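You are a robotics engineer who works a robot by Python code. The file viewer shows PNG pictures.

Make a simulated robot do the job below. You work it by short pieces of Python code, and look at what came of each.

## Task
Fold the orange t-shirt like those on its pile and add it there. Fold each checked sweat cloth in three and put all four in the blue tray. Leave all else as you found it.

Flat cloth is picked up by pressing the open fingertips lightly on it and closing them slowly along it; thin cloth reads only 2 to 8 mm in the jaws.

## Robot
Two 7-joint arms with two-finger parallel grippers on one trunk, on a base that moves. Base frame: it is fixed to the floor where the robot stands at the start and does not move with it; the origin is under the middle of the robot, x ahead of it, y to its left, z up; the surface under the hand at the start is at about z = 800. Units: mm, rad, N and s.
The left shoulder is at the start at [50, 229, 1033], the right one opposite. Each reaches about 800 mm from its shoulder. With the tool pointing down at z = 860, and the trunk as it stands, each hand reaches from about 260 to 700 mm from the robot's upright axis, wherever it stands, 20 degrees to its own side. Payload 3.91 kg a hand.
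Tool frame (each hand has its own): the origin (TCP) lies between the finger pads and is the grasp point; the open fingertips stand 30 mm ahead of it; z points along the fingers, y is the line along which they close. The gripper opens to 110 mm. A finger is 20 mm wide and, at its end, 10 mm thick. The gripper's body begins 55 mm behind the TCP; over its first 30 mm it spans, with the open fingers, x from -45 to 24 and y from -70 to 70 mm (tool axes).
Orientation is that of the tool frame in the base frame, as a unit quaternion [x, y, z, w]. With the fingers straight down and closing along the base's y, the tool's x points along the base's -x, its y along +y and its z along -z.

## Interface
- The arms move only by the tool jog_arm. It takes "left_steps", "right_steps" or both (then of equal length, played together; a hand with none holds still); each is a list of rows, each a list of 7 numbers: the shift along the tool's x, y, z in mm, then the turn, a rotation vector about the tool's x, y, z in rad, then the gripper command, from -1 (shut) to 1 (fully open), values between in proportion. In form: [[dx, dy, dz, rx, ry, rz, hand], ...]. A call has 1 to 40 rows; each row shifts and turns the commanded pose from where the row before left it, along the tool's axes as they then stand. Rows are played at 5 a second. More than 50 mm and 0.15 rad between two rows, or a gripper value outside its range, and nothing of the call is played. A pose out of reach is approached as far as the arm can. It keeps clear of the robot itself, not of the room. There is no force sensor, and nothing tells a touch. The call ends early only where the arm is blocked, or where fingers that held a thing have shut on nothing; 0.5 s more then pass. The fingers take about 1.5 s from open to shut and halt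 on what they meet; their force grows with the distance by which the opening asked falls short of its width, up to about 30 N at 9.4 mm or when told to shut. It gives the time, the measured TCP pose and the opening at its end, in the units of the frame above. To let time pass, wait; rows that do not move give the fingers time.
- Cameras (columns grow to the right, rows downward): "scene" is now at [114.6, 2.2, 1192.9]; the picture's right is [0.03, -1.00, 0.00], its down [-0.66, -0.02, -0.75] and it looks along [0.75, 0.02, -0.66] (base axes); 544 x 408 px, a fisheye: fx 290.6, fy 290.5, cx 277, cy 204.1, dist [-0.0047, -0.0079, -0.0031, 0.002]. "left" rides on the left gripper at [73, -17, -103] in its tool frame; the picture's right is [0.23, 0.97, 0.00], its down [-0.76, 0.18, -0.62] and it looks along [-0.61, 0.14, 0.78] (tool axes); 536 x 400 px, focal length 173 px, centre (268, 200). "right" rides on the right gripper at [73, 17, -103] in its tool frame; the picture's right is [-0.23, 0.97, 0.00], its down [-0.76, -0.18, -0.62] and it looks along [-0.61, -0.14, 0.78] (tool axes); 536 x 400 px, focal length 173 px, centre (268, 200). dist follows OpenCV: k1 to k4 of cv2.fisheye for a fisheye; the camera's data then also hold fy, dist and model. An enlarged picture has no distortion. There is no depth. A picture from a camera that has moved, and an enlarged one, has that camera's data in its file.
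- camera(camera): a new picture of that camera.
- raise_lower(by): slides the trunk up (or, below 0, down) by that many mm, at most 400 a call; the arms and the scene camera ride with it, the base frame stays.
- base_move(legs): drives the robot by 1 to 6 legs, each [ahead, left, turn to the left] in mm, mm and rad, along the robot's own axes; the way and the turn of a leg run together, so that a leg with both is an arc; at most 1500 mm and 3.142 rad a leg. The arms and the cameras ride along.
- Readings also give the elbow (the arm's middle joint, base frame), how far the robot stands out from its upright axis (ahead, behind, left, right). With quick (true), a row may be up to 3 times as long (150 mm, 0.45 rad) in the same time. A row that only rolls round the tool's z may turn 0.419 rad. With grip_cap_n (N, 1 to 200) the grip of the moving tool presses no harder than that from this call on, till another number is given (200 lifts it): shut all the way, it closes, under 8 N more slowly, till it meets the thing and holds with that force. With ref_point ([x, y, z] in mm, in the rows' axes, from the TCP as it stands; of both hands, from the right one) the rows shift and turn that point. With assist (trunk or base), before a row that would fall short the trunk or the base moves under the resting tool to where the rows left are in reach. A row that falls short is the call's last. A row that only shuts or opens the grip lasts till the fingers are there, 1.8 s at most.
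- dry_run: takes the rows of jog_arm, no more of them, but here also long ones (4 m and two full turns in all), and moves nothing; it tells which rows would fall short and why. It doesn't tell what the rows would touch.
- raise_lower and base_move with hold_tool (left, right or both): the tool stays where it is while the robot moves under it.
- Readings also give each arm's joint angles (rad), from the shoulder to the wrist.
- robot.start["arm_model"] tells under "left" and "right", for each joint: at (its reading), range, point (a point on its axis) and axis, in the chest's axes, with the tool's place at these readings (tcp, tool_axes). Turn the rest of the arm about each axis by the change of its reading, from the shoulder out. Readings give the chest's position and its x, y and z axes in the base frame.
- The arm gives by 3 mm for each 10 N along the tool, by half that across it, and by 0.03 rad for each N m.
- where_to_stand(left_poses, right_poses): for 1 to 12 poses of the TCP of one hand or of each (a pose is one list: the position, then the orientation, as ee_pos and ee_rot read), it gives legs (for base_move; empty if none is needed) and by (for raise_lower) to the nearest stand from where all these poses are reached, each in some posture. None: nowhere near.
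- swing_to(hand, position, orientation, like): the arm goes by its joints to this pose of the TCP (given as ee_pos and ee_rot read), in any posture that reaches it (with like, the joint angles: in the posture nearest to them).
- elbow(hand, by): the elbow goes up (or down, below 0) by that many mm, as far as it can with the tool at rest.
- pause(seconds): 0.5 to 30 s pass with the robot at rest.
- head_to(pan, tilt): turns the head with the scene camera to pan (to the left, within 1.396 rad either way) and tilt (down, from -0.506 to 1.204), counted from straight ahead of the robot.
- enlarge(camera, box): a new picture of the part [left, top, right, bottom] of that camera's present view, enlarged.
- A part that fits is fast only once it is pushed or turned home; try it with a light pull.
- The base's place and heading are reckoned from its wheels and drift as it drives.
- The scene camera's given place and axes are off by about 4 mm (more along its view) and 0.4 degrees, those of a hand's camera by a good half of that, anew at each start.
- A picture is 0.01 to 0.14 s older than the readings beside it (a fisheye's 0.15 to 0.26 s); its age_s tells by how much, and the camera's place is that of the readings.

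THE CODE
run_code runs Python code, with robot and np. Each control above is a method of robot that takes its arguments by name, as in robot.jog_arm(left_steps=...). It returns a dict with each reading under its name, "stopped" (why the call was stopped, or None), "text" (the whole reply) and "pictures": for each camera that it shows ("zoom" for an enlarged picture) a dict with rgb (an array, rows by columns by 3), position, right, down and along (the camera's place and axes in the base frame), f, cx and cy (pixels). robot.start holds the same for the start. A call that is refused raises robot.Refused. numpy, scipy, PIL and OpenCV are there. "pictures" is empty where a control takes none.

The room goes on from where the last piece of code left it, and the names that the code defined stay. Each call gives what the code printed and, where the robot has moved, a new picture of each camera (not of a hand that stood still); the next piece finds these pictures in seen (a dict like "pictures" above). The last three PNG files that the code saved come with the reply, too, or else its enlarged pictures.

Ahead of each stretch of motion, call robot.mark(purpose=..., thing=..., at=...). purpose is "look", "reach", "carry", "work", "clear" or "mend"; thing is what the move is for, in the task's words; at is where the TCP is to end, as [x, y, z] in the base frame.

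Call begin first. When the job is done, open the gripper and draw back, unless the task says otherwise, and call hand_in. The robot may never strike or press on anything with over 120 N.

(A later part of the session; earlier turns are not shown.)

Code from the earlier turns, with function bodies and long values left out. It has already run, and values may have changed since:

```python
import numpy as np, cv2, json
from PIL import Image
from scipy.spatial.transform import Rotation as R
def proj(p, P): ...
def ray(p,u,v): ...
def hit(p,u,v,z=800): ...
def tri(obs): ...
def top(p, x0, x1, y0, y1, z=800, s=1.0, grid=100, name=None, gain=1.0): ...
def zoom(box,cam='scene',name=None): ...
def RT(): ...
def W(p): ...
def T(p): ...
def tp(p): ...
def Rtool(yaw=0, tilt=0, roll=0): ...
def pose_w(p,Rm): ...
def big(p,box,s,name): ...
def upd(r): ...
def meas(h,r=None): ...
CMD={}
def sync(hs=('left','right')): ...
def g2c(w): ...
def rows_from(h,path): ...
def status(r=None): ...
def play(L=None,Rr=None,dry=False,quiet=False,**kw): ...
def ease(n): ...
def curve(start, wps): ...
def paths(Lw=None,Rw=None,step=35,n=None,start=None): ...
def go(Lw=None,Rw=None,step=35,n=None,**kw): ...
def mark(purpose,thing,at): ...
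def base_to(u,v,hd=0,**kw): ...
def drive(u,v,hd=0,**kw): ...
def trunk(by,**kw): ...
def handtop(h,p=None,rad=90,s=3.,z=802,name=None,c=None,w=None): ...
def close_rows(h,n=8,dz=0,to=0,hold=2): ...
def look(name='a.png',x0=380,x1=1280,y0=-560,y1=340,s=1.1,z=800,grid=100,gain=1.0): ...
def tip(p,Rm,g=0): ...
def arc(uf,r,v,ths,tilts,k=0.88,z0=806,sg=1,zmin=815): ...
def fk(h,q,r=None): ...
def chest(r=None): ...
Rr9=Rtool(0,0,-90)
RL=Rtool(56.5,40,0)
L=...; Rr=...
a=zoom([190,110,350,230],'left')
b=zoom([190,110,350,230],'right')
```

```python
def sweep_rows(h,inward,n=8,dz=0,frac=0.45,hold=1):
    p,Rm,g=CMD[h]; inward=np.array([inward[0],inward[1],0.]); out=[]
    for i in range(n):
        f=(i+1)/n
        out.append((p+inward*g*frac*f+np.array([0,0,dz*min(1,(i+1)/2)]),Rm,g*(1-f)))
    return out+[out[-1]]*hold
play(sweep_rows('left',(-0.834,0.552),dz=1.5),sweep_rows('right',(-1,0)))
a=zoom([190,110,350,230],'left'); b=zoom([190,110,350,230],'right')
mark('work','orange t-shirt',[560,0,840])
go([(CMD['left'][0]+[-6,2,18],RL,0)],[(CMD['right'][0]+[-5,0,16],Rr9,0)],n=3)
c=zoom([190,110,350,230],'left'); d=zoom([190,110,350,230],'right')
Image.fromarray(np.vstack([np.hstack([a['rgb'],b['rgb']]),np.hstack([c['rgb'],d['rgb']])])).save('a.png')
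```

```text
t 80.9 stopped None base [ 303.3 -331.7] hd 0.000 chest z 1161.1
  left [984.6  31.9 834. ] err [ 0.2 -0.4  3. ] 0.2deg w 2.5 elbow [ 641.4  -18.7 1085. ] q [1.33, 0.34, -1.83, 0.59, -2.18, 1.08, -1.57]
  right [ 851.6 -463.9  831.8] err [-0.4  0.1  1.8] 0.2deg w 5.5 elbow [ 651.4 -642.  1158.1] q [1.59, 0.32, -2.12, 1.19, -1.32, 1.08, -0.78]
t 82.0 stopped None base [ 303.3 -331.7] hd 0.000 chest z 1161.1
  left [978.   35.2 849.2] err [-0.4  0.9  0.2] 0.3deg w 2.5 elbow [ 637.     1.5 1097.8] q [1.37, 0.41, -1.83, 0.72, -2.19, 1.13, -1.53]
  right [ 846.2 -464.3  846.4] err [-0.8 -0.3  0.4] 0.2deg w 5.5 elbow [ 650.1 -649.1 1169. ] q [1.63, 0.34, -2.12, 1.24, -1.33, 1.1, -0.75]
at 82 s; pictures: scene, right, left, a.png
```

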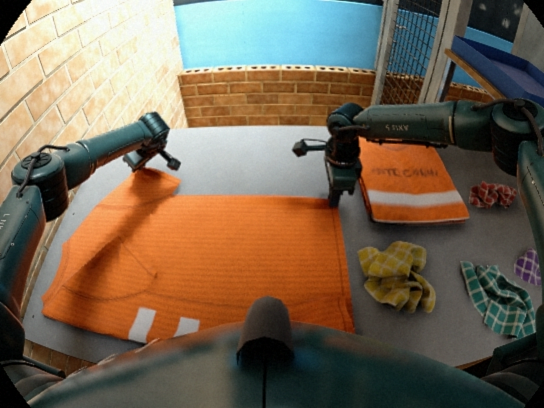

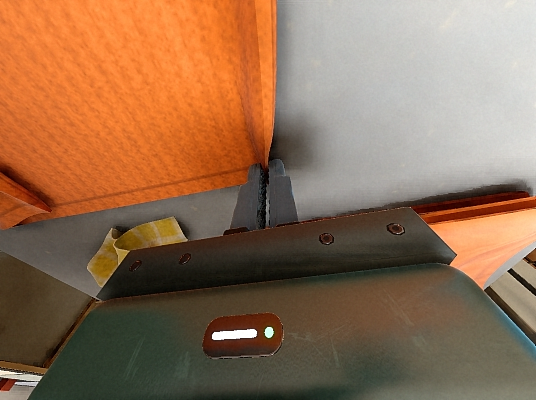

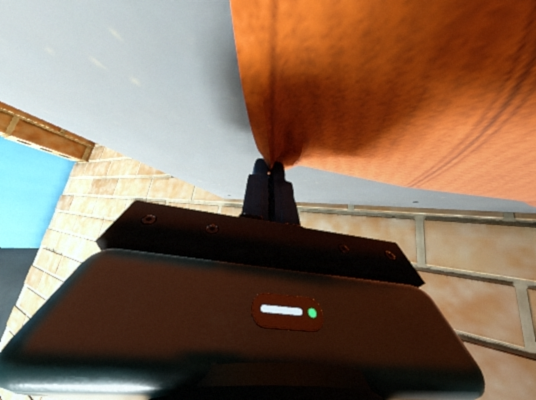

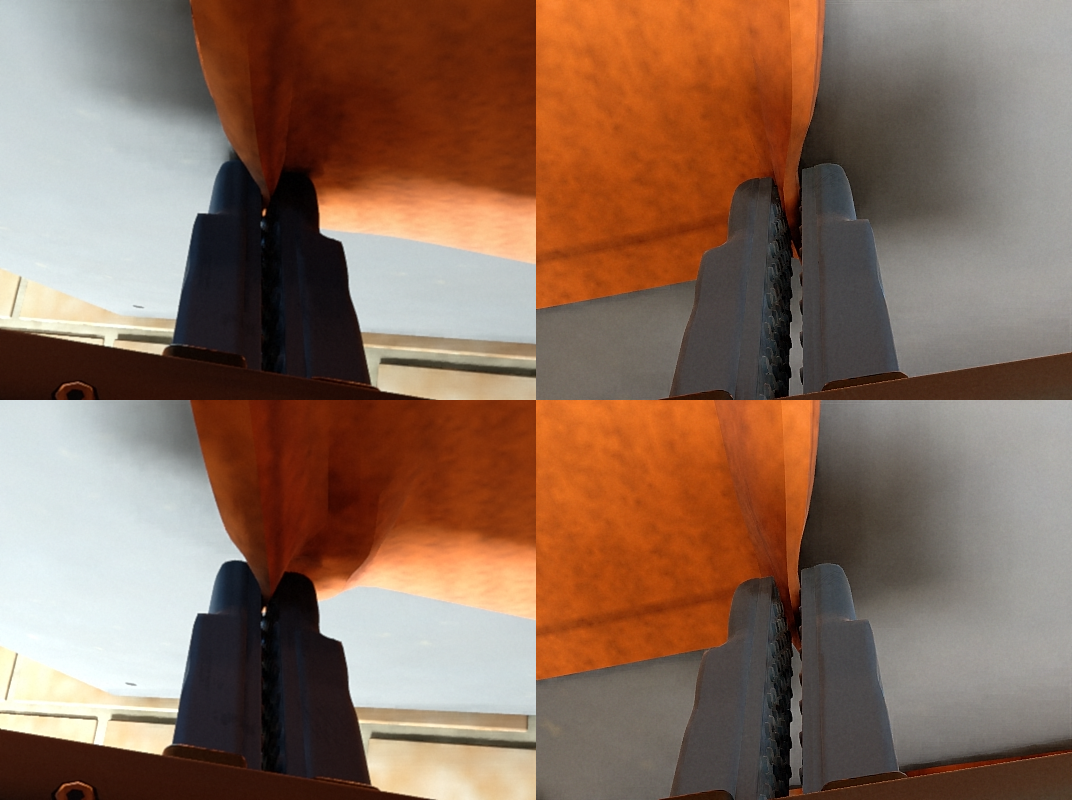

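```python
def Rlean(yaw,tilt,lean):
    t=np.array([np.cos(np.radians(yaw)),np.sin(np.radians(yaw)),0])
    return R.from_rotvec(t*np.radians(lean)).as_matrix()@Rtool(yaw,tilt)
print(Rlean(123.5,40,-25)[:,2],Rlean(123.5,40,25)[:,2])
La=[tip([945,49,905],Rlean(62,44,5)),tip([865,47,962],Rlean(76,48,0)),tip([783,46,980],Rlean(90,50,0)),tip([700,46,960],Rlean(104,48,-10)),tip([635,46,905],Rlean(115,44,-20))]
Ra=[tip([836,-464,838],Rtool(0,-4,-90)),tip([812,-464,858],Rtool(0,0,-90)),tip([783,-464,864],Rtool(0,10,-90)),tip([757,-464,858],Rtool(0,22,-90)),tip([738,-464,842],Rtool(0,33,-90))]
L,Rr=paths(La,Ra,step=28)
L2,R2=paths(La+[tip([592,46,830],Rlean(120,40,-25))],Ra+[tip([724,-464,820],Rtool(0,42,-90))],step=28)
play(L2,R2,dry=True)
```

```text
[-0.1  0.7 -0.7] [-0.6  0.4 -0.7]
every row is in reach
at 82 s; pictures: scene
```

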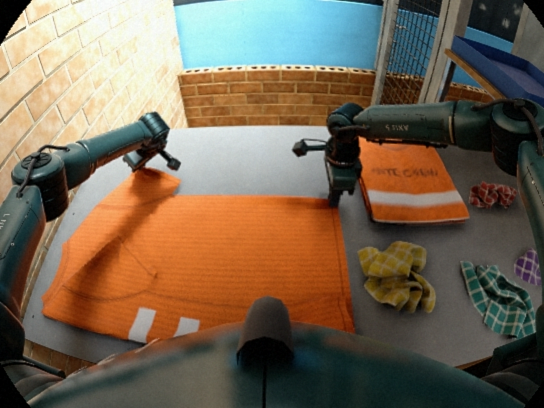

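```python
play(L,Rr)
zz=look('a.png',x0=440,x1=1100)
```

```text
t 85.9 stopped None base [ 303.3 -331.7] hd 0.000 chest z 1160.7
  left [636.5  24.  926. ] err [-0.6 -0.   0.7] 0.3deg w 2.2 elbow [ 551.6  133.  1190.8] q [1.78, 0.92, -2.21, 2.18, -1.91, 1.92, 0.28]
  right [ 721.5 -464.4  867.6] err [-0.1 -0.4  0.4] 0.1deg w 5.2 elbow [ 616.6 -721.8 1182.9] q [1.7, 0.6, -2.23, 2.2, -2.48, 1.17, 0.36]
at 86 s; pictures: scene, right, left, a.png
```

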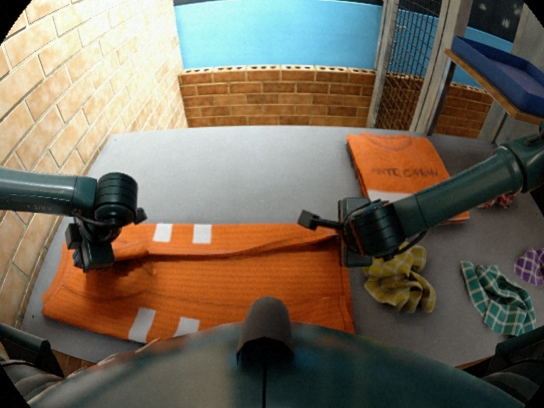

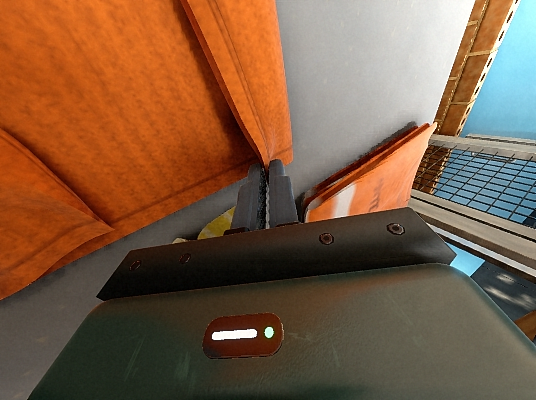

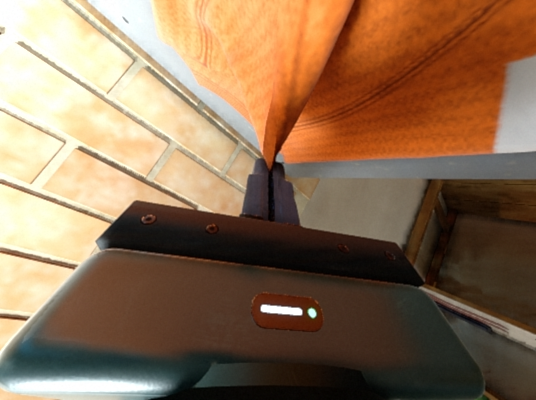

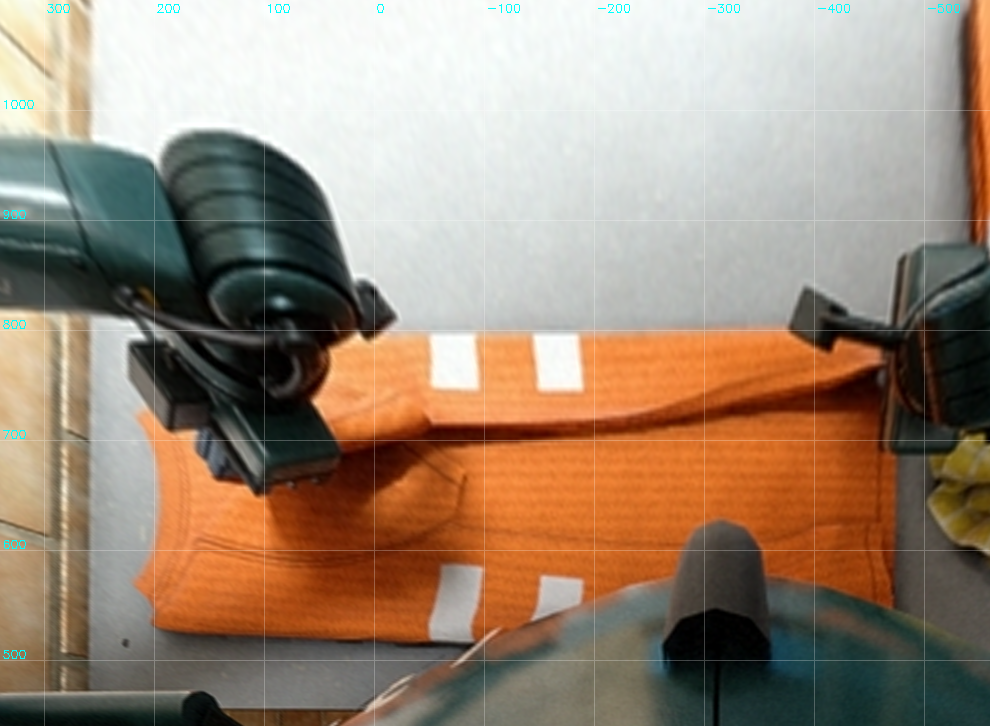

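```python
go([tip([606,46,868],Rlean(118,42,-23)),tip([584,46,830],Rlean(120,40,-25))],[tip([727,-464,832],Rtool(0,38,-90)),tip([718,-464,820],Rtool(0,42,-90))],step=20)
zz=look('a.png',x0=440,x1=1100,z=808)
```

```text
t 87.9 stopped None base [ 303.3 -331.7] hd 0.000 chest z 1160.7
  left [584.7  24.7 851.6] err [-0.6  0.2  0.8] 0.2deg w 2.2 elbow [ 550.   135.3 1146.9] q [1.57, 0.93, -2.3, 2.25, -2.11, 1.83, 0.59]
  right [ 696.9 -464.1  842.6] err [-1.  -0.1  0.3] 0.3deg w 5.2 elbow [ 622.5 -712.7 1144. ] q [1.56, 0.56, -2.29, 2.26, -2.81, 1.35, 0.55]
at 88 s; pictures: scene, right, left, a.png
```

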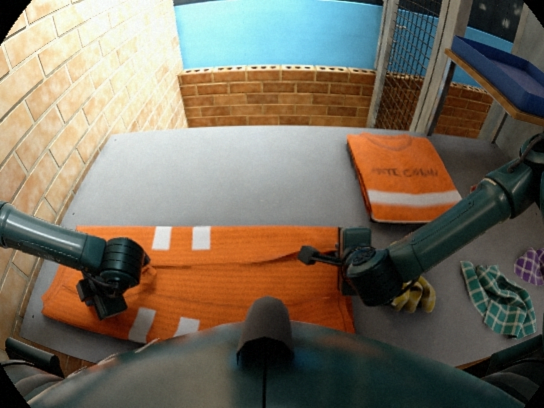

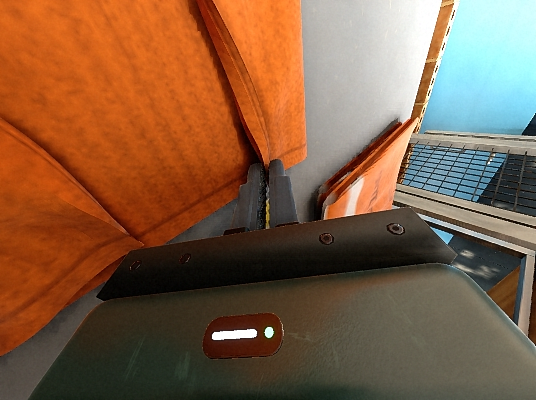

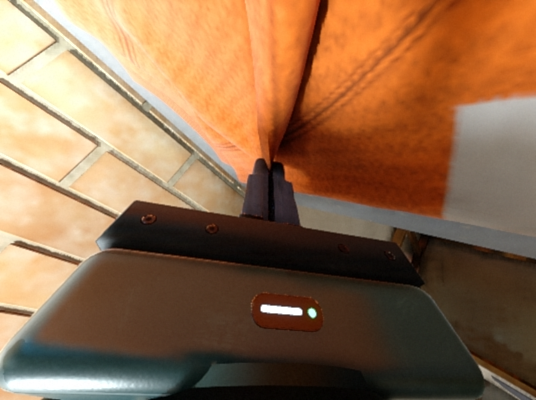

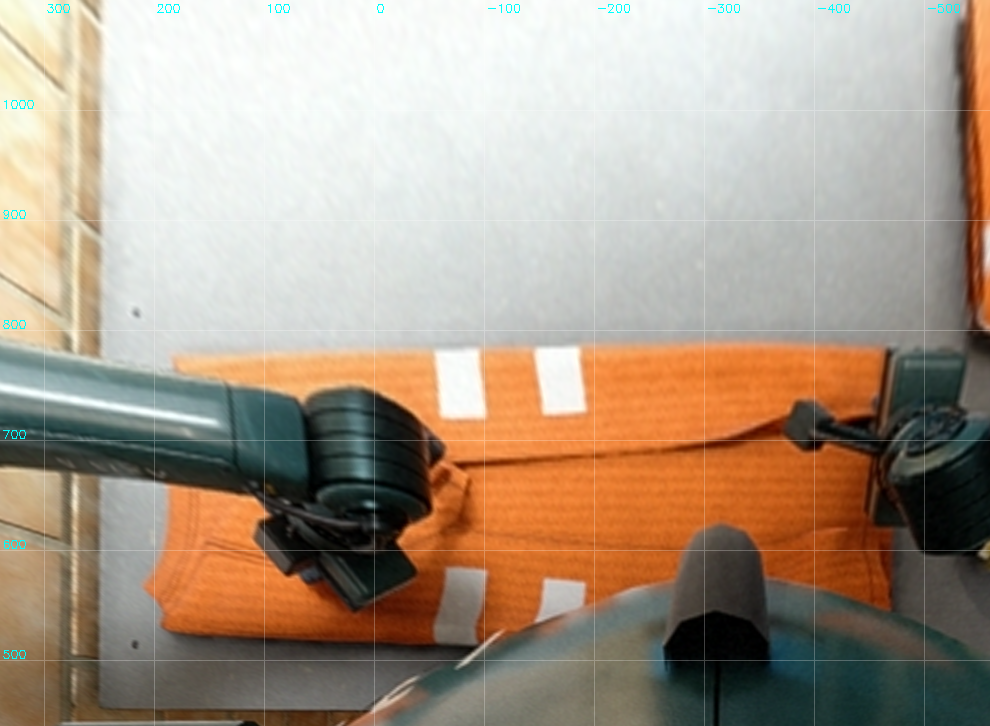

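```python
mark('clear','orange t-shirt',[560,10,900])
go([tip([590,50,826],Rlean(120,38,-12),20),tip([593,52,820],Rlean(120,36,0),26)],[tip([722,-463,818],Rtool(0,25,-90),20),tip([726,-462,813],Rtool(0,5,-90),26)],n=6,quiet=True)
La=[tip([560,36,819],Rlean(120,36,0),26),tip([535,24,821],Rlean(118,34,0),26),tip([535,15,850],Rlean(112,28,0),30),tip([570,0,900],Rlean(100,15,0),40)]
Ra=[tip([690,-462,811],Rtool(0,0,-90),26),tip([655,-462,812],Rtool(0,0,-90),26),tip([645,-462,840],Rtool(0,0,-90),30),tip([660,-462,890],Rtool(0,0,-90),40)]
L,Rr=paths(La,Ra,step=18); play(L,Rr,dry=True); play(L,Rr)
zz=look('a.png',x0=440,x1=1100,z=808)
```

```text
every row is in reach
t 92.7 stopped None base [ 303.3 -331.7] hd 0.000 chest z 1160.5
  left [570.9  -7.3 929.5] err [-0.4  0.4  0.5] 0.2deg w 40.4 elbow [ 428.6  197.8 1170.2] q [1.82, 1.38, -2.05, 2.48, -1.8, 1.64, -0.29]
  right [ 659.6 -462.2  920.6] err [-0.4 -0.2  0.6] 0.2deg w 38.9 elbow [ 601.2 -737.3 1217.9] q [1.83, 0.66, -2.04, 2.14, -1.55, 1.2, -0.14]
at 93 s; pictures: scene, right, left, a.png
```

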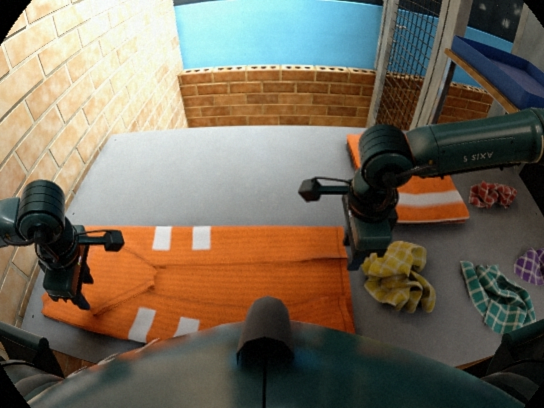

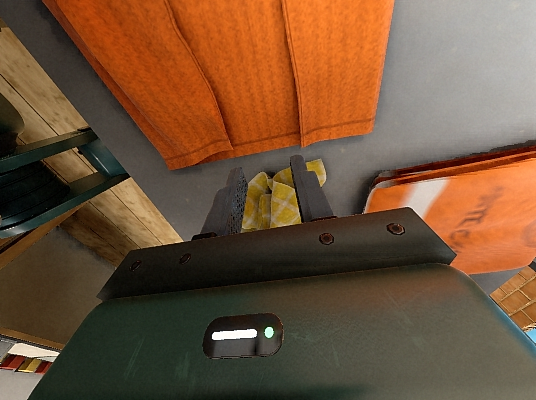

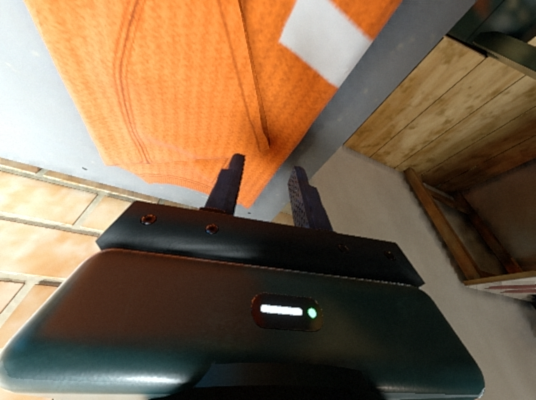

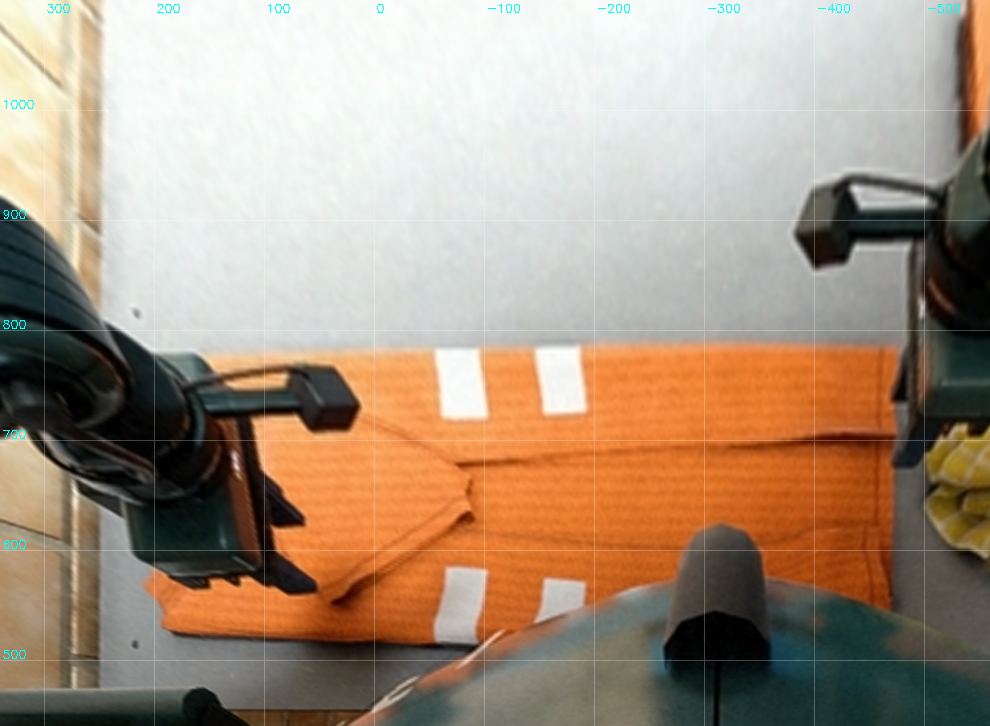

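```python
mark('reach','orange t-shirt',[565,-452,835])
drive(200,-430,30)
upd(robot.head_to(pan=-0.4,tilt=0.85))
zz=look('a.png',x0=400,x1=1200,y0=-900,y1=300,s=0.9,z=805)
```

```text
t 94.7 stopped None base [ 202.1 -428.2] hd 0.524 chest z 1160.2
  left [270.5 -17.  929.9] err [0. 0. 0.] 0.0deg w 40.4 elbow [  45.5   90.9 1169.9] q [1.82, 1.38, -2.05, 2.48, -1.8, 1.64, -0.28]
  right [ 573.9 -366.2  920.5] err [0. 0. 0.] 0.0deg w 38.9 elbow [ 660.1 -633.8 1218.1] q [1.83, 0.66, -2.04, 2.15, -1.56, 1.2, -0.14]
at 96 s; pictures: scene, right, left, a.png
```

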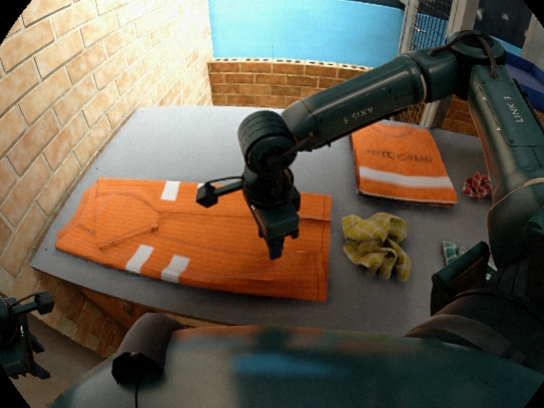

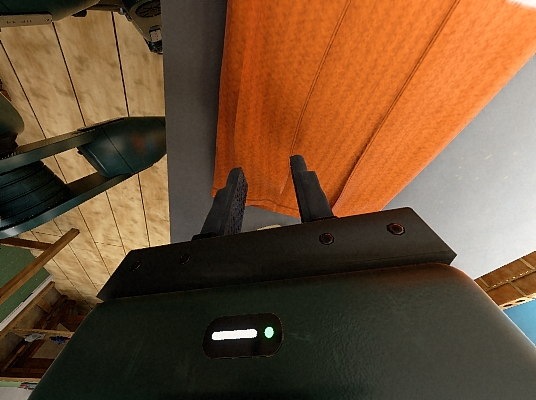

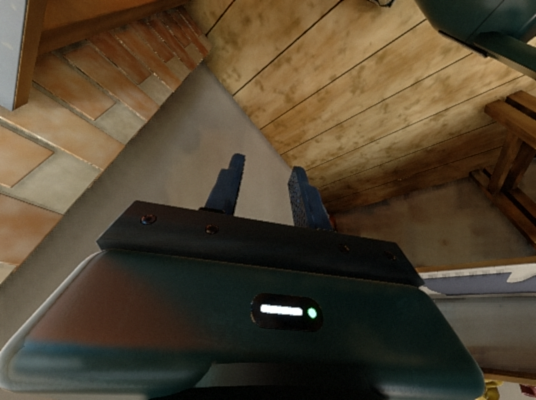

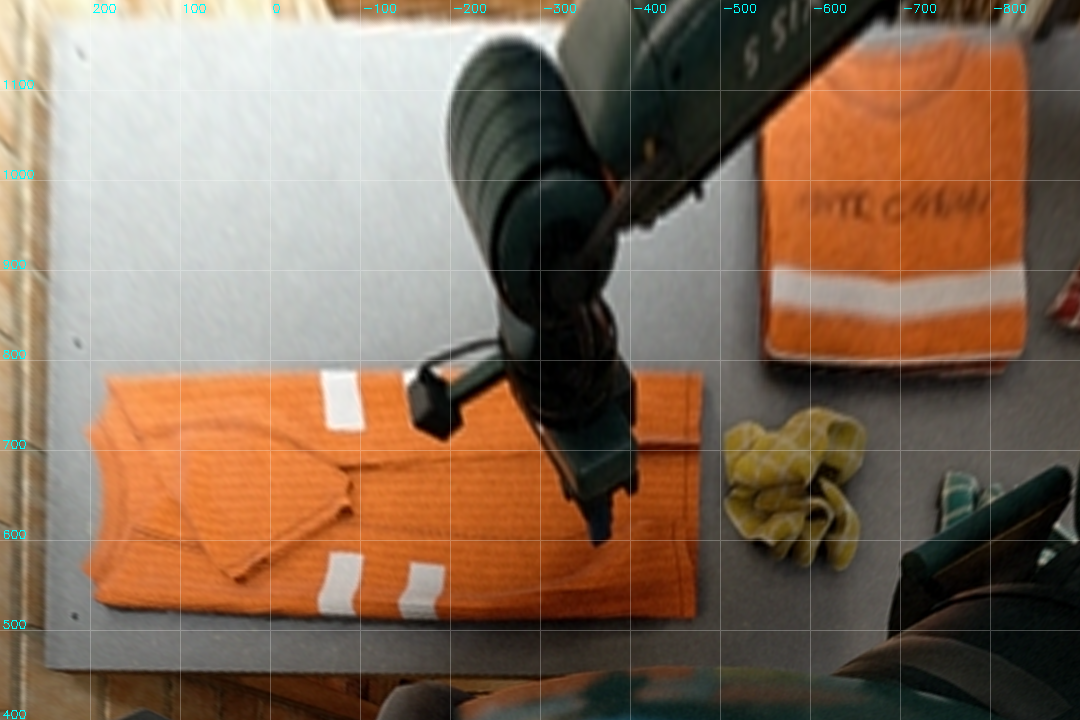

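```python
def Rl(lean,roll=0,tilt=0): # lean about u (fingers toward +v), tilt toward +u, roll about own axis
    return R.from_euler('x',lean,degrees=True).as_matrix()@Rtool(0,tilt,roll)
RLh=Rl(6,0); RRh=Rl(6,-180)
La=[tip([400,-130,900],Rtool(0,8,85),45),tip([520,-330,885],Rl(3,30),50),tip([561,-450,850],RLh,50),tip([563,-455,818],RLh,50)]
Ra=[tip([680,-420,890],Rl(0,-100),45),tip([735,-455,875],Rl(3,-150),50),tip([738,-460,850],RRh,50),tip([738,-461,818],RRh,50)]
L,Rr=paths(La,Ra,step=38); print(len(L)); play(L,Rr,dry=True); play(L,Rr)
Image.fromarray(np.hstack([handtop('left',z=805)[:540,:540],handtop('right',z=805)[:540,:540]])).save('a.png')
```

```text
21
left hand would fall short: row 20, 21 (row 20: joint 2 at its end (1 is at the shoulder); short by 11.0 mm and 0.035 rad; no clear posture reaches the last pose from here; it does with the base 71.0 mm ahead and -71.0 to the left; it does with the tool turned by [0.052, -0.262, -0.035] rad about the base axes; with assist the robot looks for a place from which the rows are in reach)
t 100.4 stopped None base [ 201.7 -428.5] hd 0.524 chest z 1160.1
  left [ 560.3 -451.4  880.3] err [-2.7  6.7 32.5] 1.8deg w 50.2 elbow [ 423.1 -203.7 1065. ] q [1.22, -0.41, -1.57, 1.27, -1.96, 1.7, -1.96]
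  right [ 737.  -463.6  870.9] err [-1.   0.5 23.1] 0.2deg w 50.9 elbow [ 636.  -738.  1185.2] q [1.77, 1.01, -2.16, 1.79, -1.52, 1.04, 1.25]
at 100 s; pictures: scene, right, left, a.png
```

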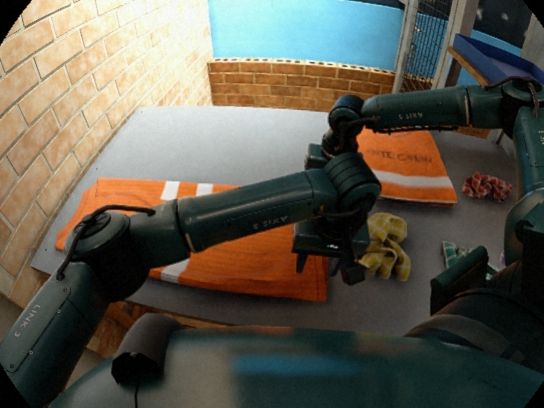

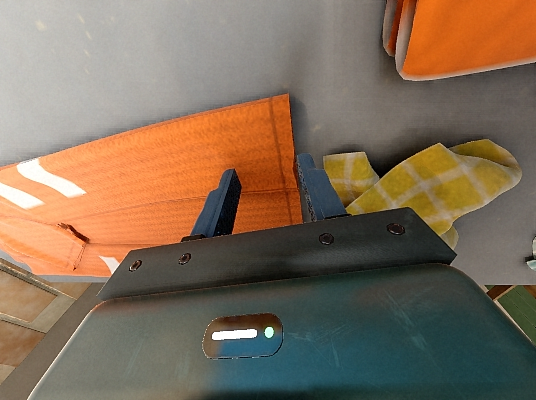

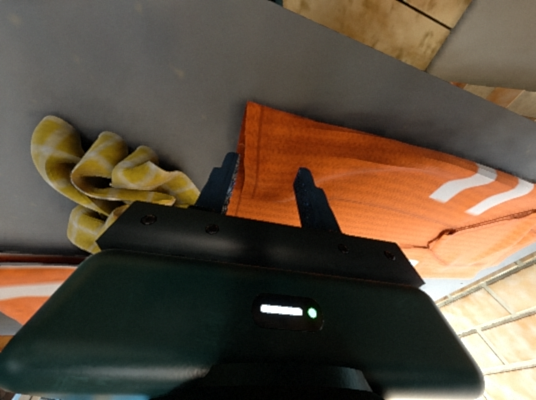

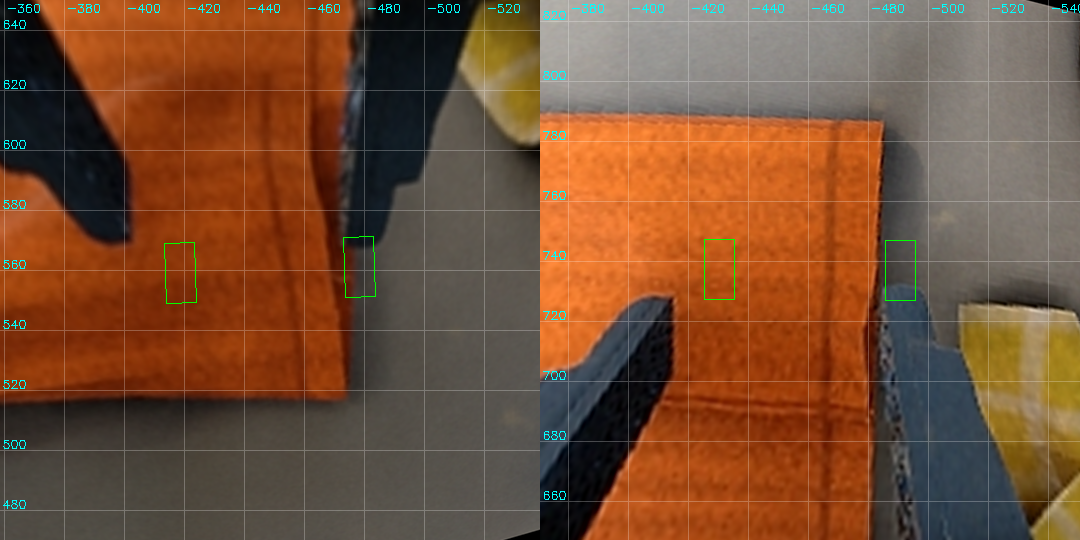

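```python
_play=play
def play(L=None,Rr=None,dry=False,check=True,**kw):
    if dry: return _play(L,Rr,dry=True)
    if check:
        a={}
        n=max(len(L or []),len(Rr or []))
        if L: a['left_steps']=rows_from('left',L+[L[-1]]*(n-len(L)))[:40]
        if Rr: a['right_steps']=rows_from('right',Rr+[Rr[-1]]*(n-len(Rr)))[:40]
        t=robot.dry_run(**a)['text']
        if 'every row is in reach' not in t: raise RuntimeError('dry run: '+t)
    return _play(L,Rr,**kw)
sync()
drive(225,-495,10,hold_tool='both')
Image.fromarray(np.hstack([handtop('left',z=805)[:540,:540],handtop('right',z=805)[:540,:540]])).save('a.png')
```

```text
t 104.0 stopped None base [ 223.3 -499.7] hd 0.175 chest z 1159.5
  left [ 559.9 -449.9  879.9] err [0. 0. 0.] 0.0deg w 50.2 elbow [ 506.1 -173.8 1048.1] q [1.2, 0.2, -1.5, 1.86, -1.94, 1.77, -1.66]
  right [ 737.3 -463.4  871.1] err [0. 0. 0.] 0.0deg w 50.9 elbow [ 620.6 -737.9 1168. ] q [1.63, 0.3, -1.98, 1.38, -1.4, 1.1, 1.2]
at 104 s; pictures: scene, a.png
```

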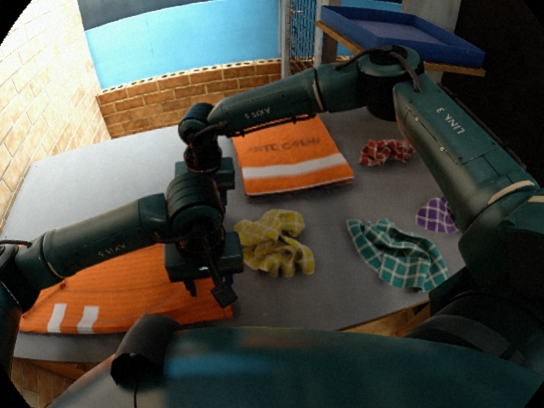

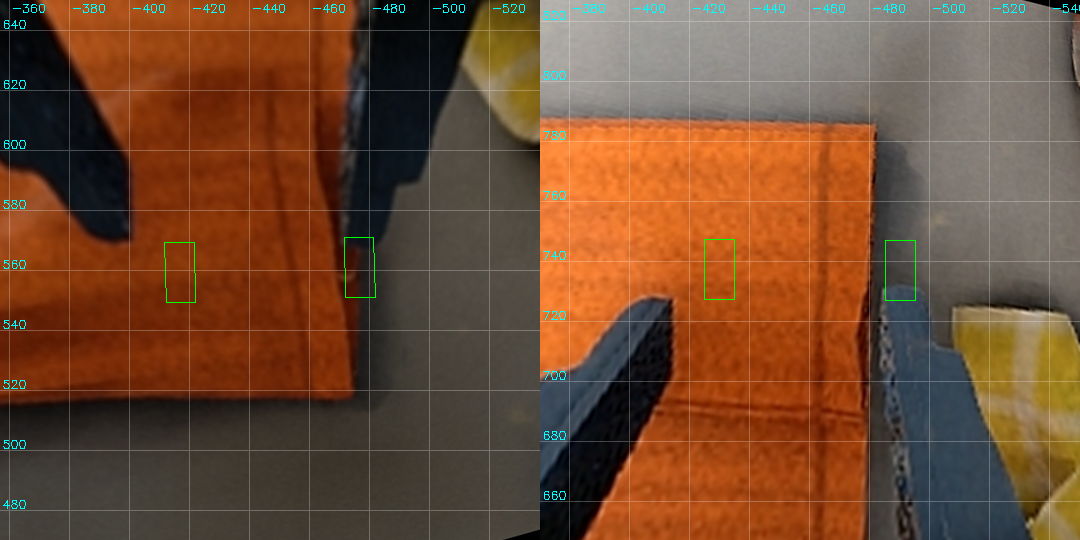

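```python
go([tip([564,-456,822],RLh,50),tip([564,-456,803],RLh,50)],[tip([738,-461,820],RRh,50),tip([738,-461,802],RRh,50)],n=5)
a=zoom([170,100,370,250],'left'); b=zoom([170,100,370,250],'right')
Image.fromarray(np.hstack([a['rgb'],b['rgb']])).save('a.png')
```

```text
t 105.4 stopped None base [ 223.3 -499.8] hd 0.175 chest z 1159.6
  left [ 563.3 -459.4  833.9] err [-0.7 -0.3  1.1] 0.3deg w 50.2 elbow [ 502.  -185.3 1030.1] q [1.14, 0.17, -1.58, 1.77, -2.02, 1.68, -1.71]
  right [ 737.8 -464.1  833. ] err [-0.2  0.   1.2] 0.1deg w 50.9 elbow [ 621.  -731.  1146.1] q [1.55, 0.28, -2.01, 1.33, -1.43, 1.04, 1.18]
at 106 s; pictures: scene, right, left, a.png
```

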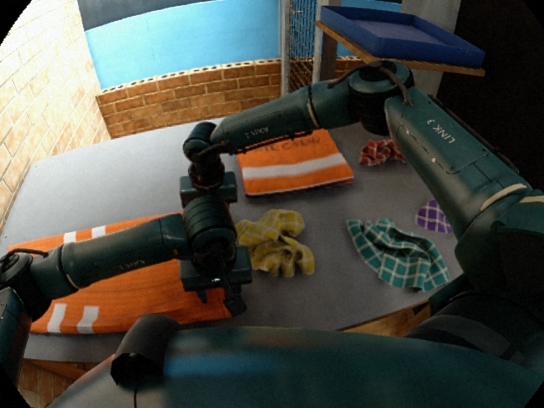

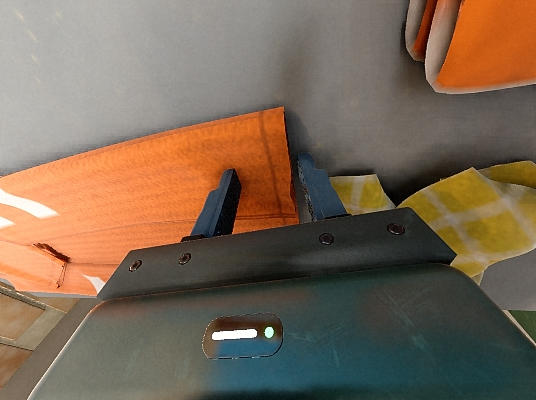

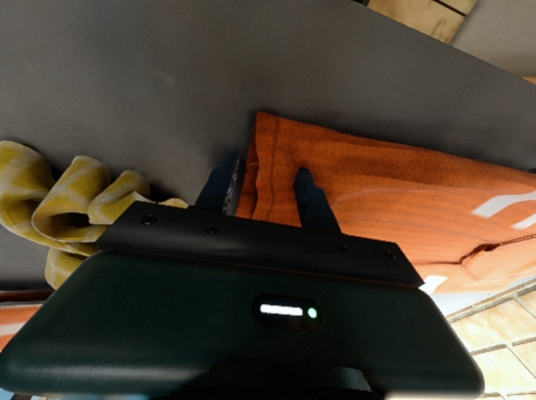

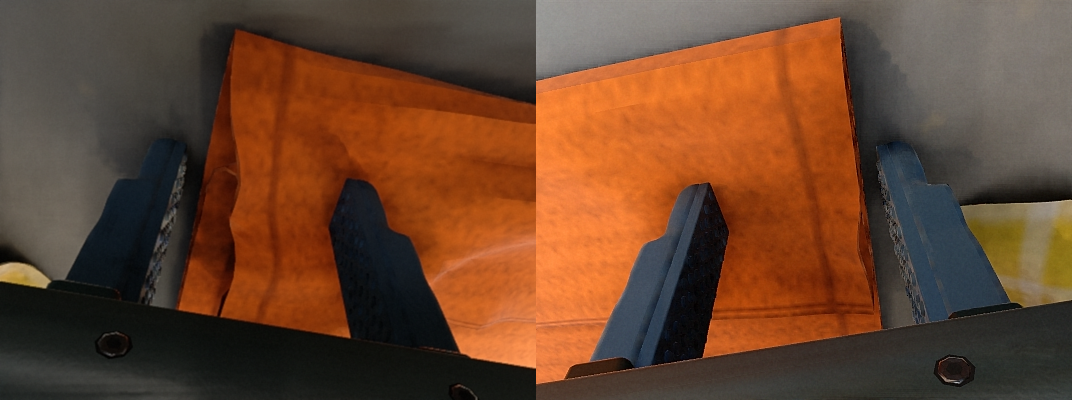

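```python
play(sweep_rows('left',(0,1),dz=-1.5,n=9),sweep_rows('right',(0,1),dz=-1.5,n=9))
mark('work','orange t-shirt',[565,-80,850])
go([(CMD['left'][0]+[0,0,40],RLh,0)],[(CMD['right'][0]+[0,0,40],RRh,0)],n=4)
a=zoom([150,60,390,240],'left'); b=zoom([150,60,390,240],'right')
Image.fromarray(np.hstack([a['rgb'],b['rgb']])).save('a.png')
```

```text
t 107.7 stopped None base [ 223.3 -499.8] hd 0.175 chest z 1159.3
  left [ 563.8 -438.5  834.2] err [-0.2 -1.9  2.9] 0.5deg w 7.3 elbow [ 496.8 -164.8 1033.1] q [1.15, 0.23, -1.58, 1.81, -2.02, 1.67, -1.74]
  right [ 738.3 -441.4  832.9] err [0.3 0.2 2.6] 0.2deg w 7.3 elbow [ 620.9 -710.6 1141.1] q [1.54, 0.21, -1.99, 1.26, -1.42, 1.06, 1.18]
t 109.0 stopped None base [ 223.3 -499.8] hd 0.175 chest z 1159.4
  left [ 563.8 -436.8  871.4] err [-0.2 -0.2  0.1] 0.2deg w 6.0 elbow [ 503.3 -161.8 1050.8] q [1.2, 0.24, -1.53, 1.86, -1.94, 1.73, -1.71]
  right [ 737.5 -441.3  870.5] err [-0.5  0.3  0.2] 0.1deg w 7.2 elbow [ 621.3 -718.9 1162. ] q [1.61, 0.24, -1.96, 1.31, -1.39, 1.11, 1.2]
at 109 s; pictures: scene, right, left, a.png
```

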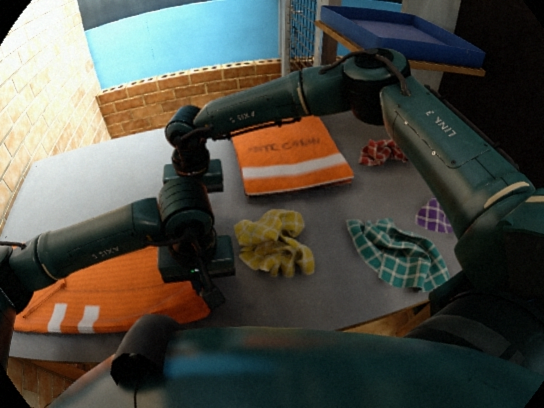

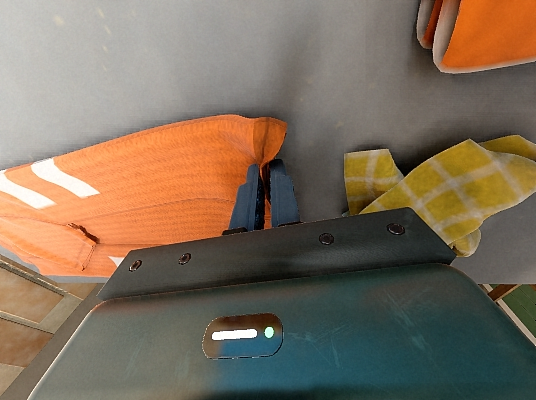

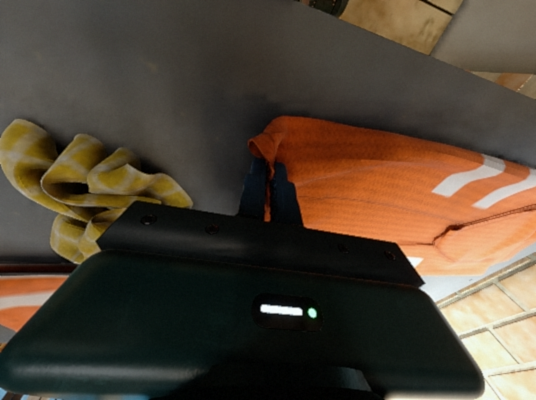

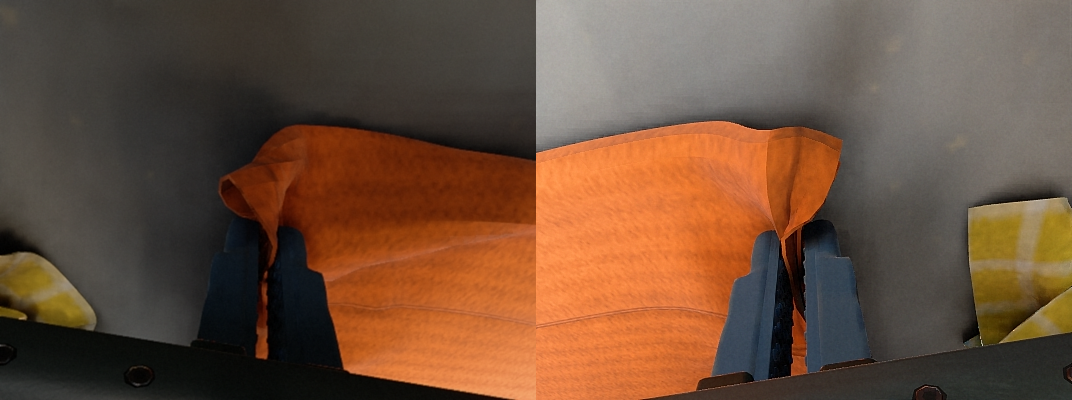

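```python
upd(robot.head_to(pan=0.25,tilt=0.85))
La=[tip([564,-470,900],Rl(10,0)),tip([564,-530,960],Rl(12,0)),tip([564,-595,1000],Rl(8,0))]
Ra=[tip([738,-475,900],Rl(10,-180)),tip([738,-535,960],Rl(12,-180)),tip([738,-600,1000],Rl(8,-180))]
go(La,Ra,step=24)
zz=look('a.png',x0=400,x1=1000,y0=-700,y1=300,s=1.0,z=805)
```

```text
t 112.9 stopped None base [ 223.3 -499.8] hd 0.175 chest z 1159.7
  left [ 563.5 -600.1 1029.8] err [-0.5 -0.9  0.1] 0.2deg w 6.0 elbow [ 530.2 -328.4 1213. ] q [1.76, -0.31, -1.54, 1.39, -1.4, 1.72, -1.61]
  right [ 737.6 -604.4 1029. ] err [-0.4 -0.2 -0.7] 0.2deg w 7.2 elbow [ 565.  -876.9 1236.2] q [1.93, 0.77, -1.88, 1.67, -1.25, 1.37, 1.01]
at 113 s; pictures: scene, right, left, a.png
```

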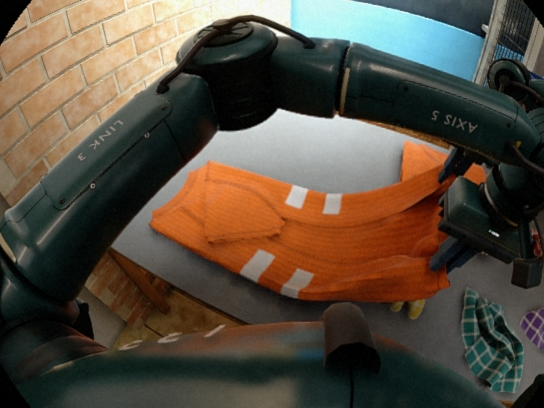

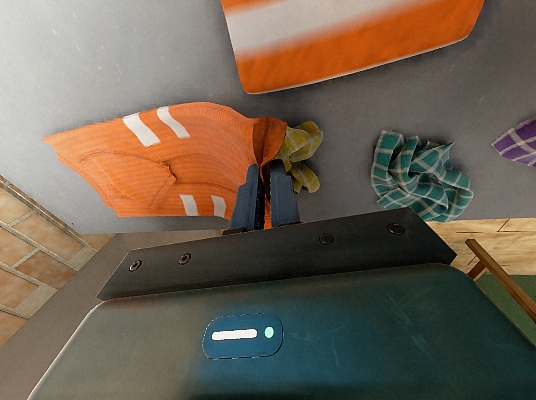

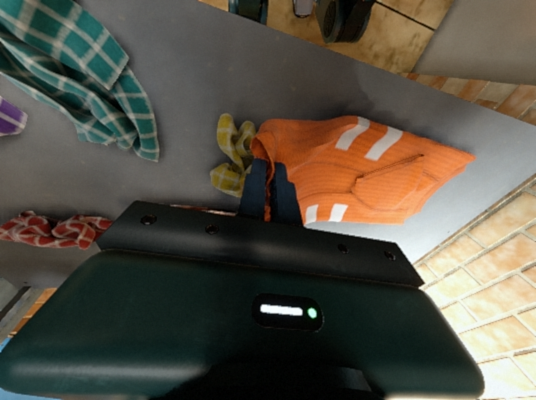

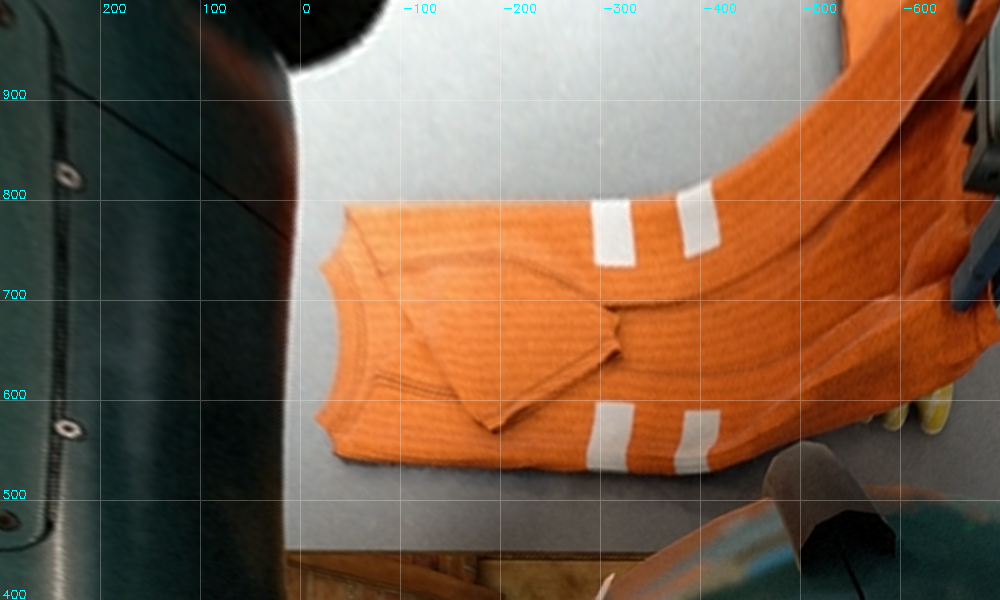

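```python
La=[tip([570,-520,1035],Rl(10,0)),tip([575,-420,1062],Rl(8,0)),tip([578,-325,1058],Rl(5,0))]
Ra=[tip([744,-524,1035],Rl(10,-180)),tip([749,-424,1062],Rl(8,-180)),tip([752,-329,1058],Rl(5,-180))]
go(La,Ra,step=26)
drive(250,-290,20,hold_tool='both')
upd(robot.head_to(pan=-0.15,tilt=0.9))
zz=look('a.png',x0=400,x1=1000,y0=-700,y1=300,s=1.0,z=805)
```

```text
t 115.9 stopped None base [ 223.3 -499.8] hd 0.175 chest z 1159.9
  left [ 577.9 -327.9 1087.5] err [-0.1 -0.3 -0.4] 0.4deg w 6.0 elbow [ 458.9  -70.8 1244. ] q [1.88, 0.57, -1.54, 1.96, -1.28, 1.75, -1.92]
  right [ 751.4 -331.4 1087.3] err [-0.6  0.2 -0.6] 0.2deg w 7.2 elbow [ 583.  -596.1 1248.9] q [1.88, -0.17, -1.77, 0.72, -1.14, 1.56, 1.04]
t 120.8 stopped None base [ 250.3 -287.7] hd 0.342 chest z 1159.4
  left [ 579.5 -331.2 1087.1] err [0. 0. 0.] 0.0deg w 6.0 elbow [ 512.2  -54.7 1265.1] q [1.93, -0.25, -1.49, 1.49, -1.24, 1.67, -1.74]
  right [ 753.5 -336.3 1087.4] err [0. 0. 0.] 0.0deg w 7.2 elbow [ 631.9 -627.  1264. ] q [2.09, 0.84, -1.88, 1.76, -1.19, 1.51, 1.22]
at 122 s; pictures: scene, right, left, a.png
```

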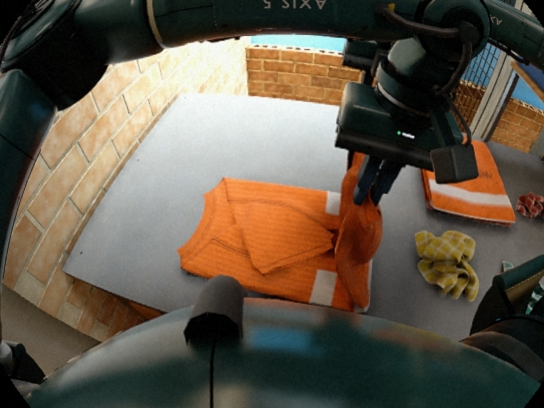

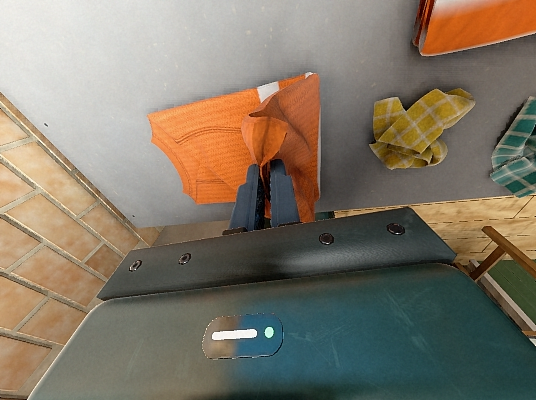

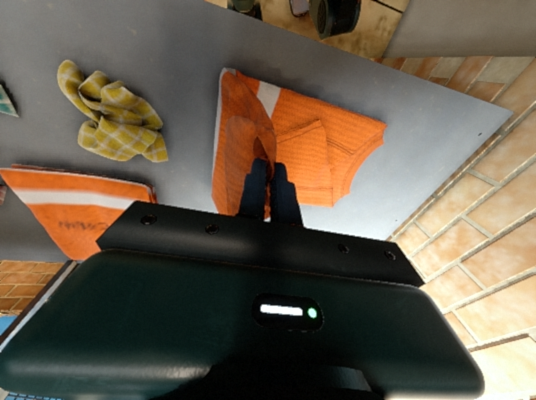

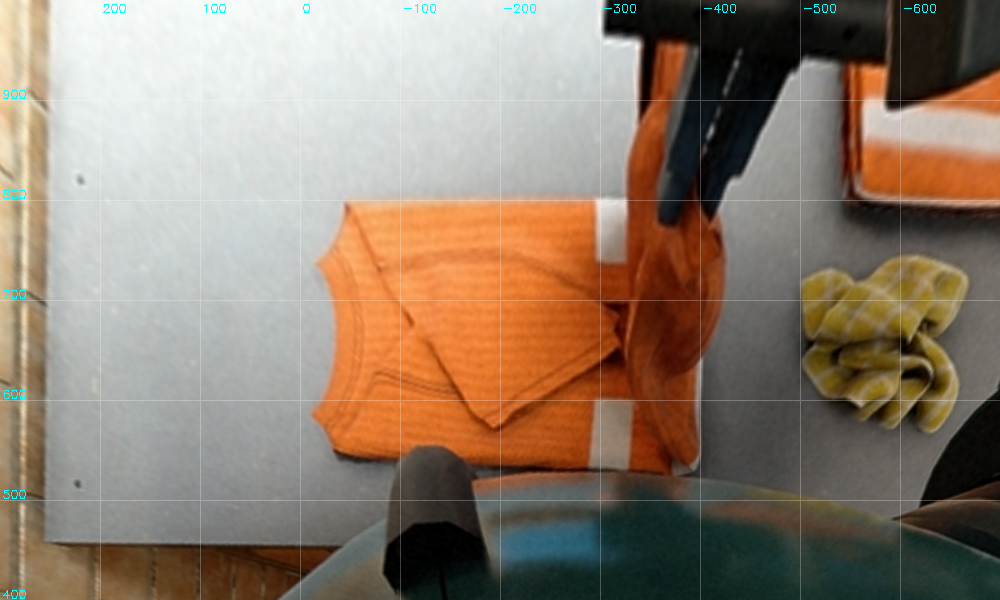

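```python
status()
mark('work','orange t-shirt',[580,-100,850])
La=[tip([580,-255,1035],Rl(0,0)),tip([580,-185,980],Rl(-6,0)),tip([580,-135,905],Rl(-12,0)),tip([580,-118,860],Rl(-14,0))]
Ra=[tip([754,-259,1035],Rl(0,-180)),tip([754,-189,980],Rl(-6,-180)),tip([754,-139,905],Rl(-12,-180,2)),tip([754,-122,860],Rl(-14,-180,3))]
go(La,Ra,step=22)
zz=look('a.png',x0=400,x1=1000,y0=-700,y1=300,s=1.0,z=808)
```

```text
t 122.2 stopped None base [ 250.3 -287.6] hd 0.342 chest z 1159.4
  left [ 579.6 -330.7 1087. ] err [ 0.1  0.5 -0.1] 0.1deg w 6.0 elbow [ 512.2  -54.7 1265.1] q [1.93, -0.25, -1.49, 1.49, -1.24, 1.67, -1.74]
  right [ 753.3 -335.5 1087.4] err [-0.2  0.7  0. ] 0.0deg w 7.2 elbow [ 631.9 -627.  1264. ] q [2.09, 0.83, -1.88, 1.76, -1.19, 1.51, 1.22]
t 125.7 stopped None base [ 250.3 -287.6] hd 0.342 chest z 1162.8
  left [ 579.5 -109.9  889.3] err [-0.5  0.8  0.2] 0.2deg w 5.8 elbow [ 414.4  182.2 1123. ] q [1.43, 0.61, -1.71, 1.97, -1.64, 1.21, -2.12]
  right [ 752.7 -114.5  889.3] err [0.2 0.2 0.2] 0.3deg w 6.8 elbow [ 646.5 -338.6 1167. ] q [1.61, -0.11, -2.04, 0.91, -1.35, 1.45, 1.31]
at 126 s; pictures: scene, right, left, a.png
```

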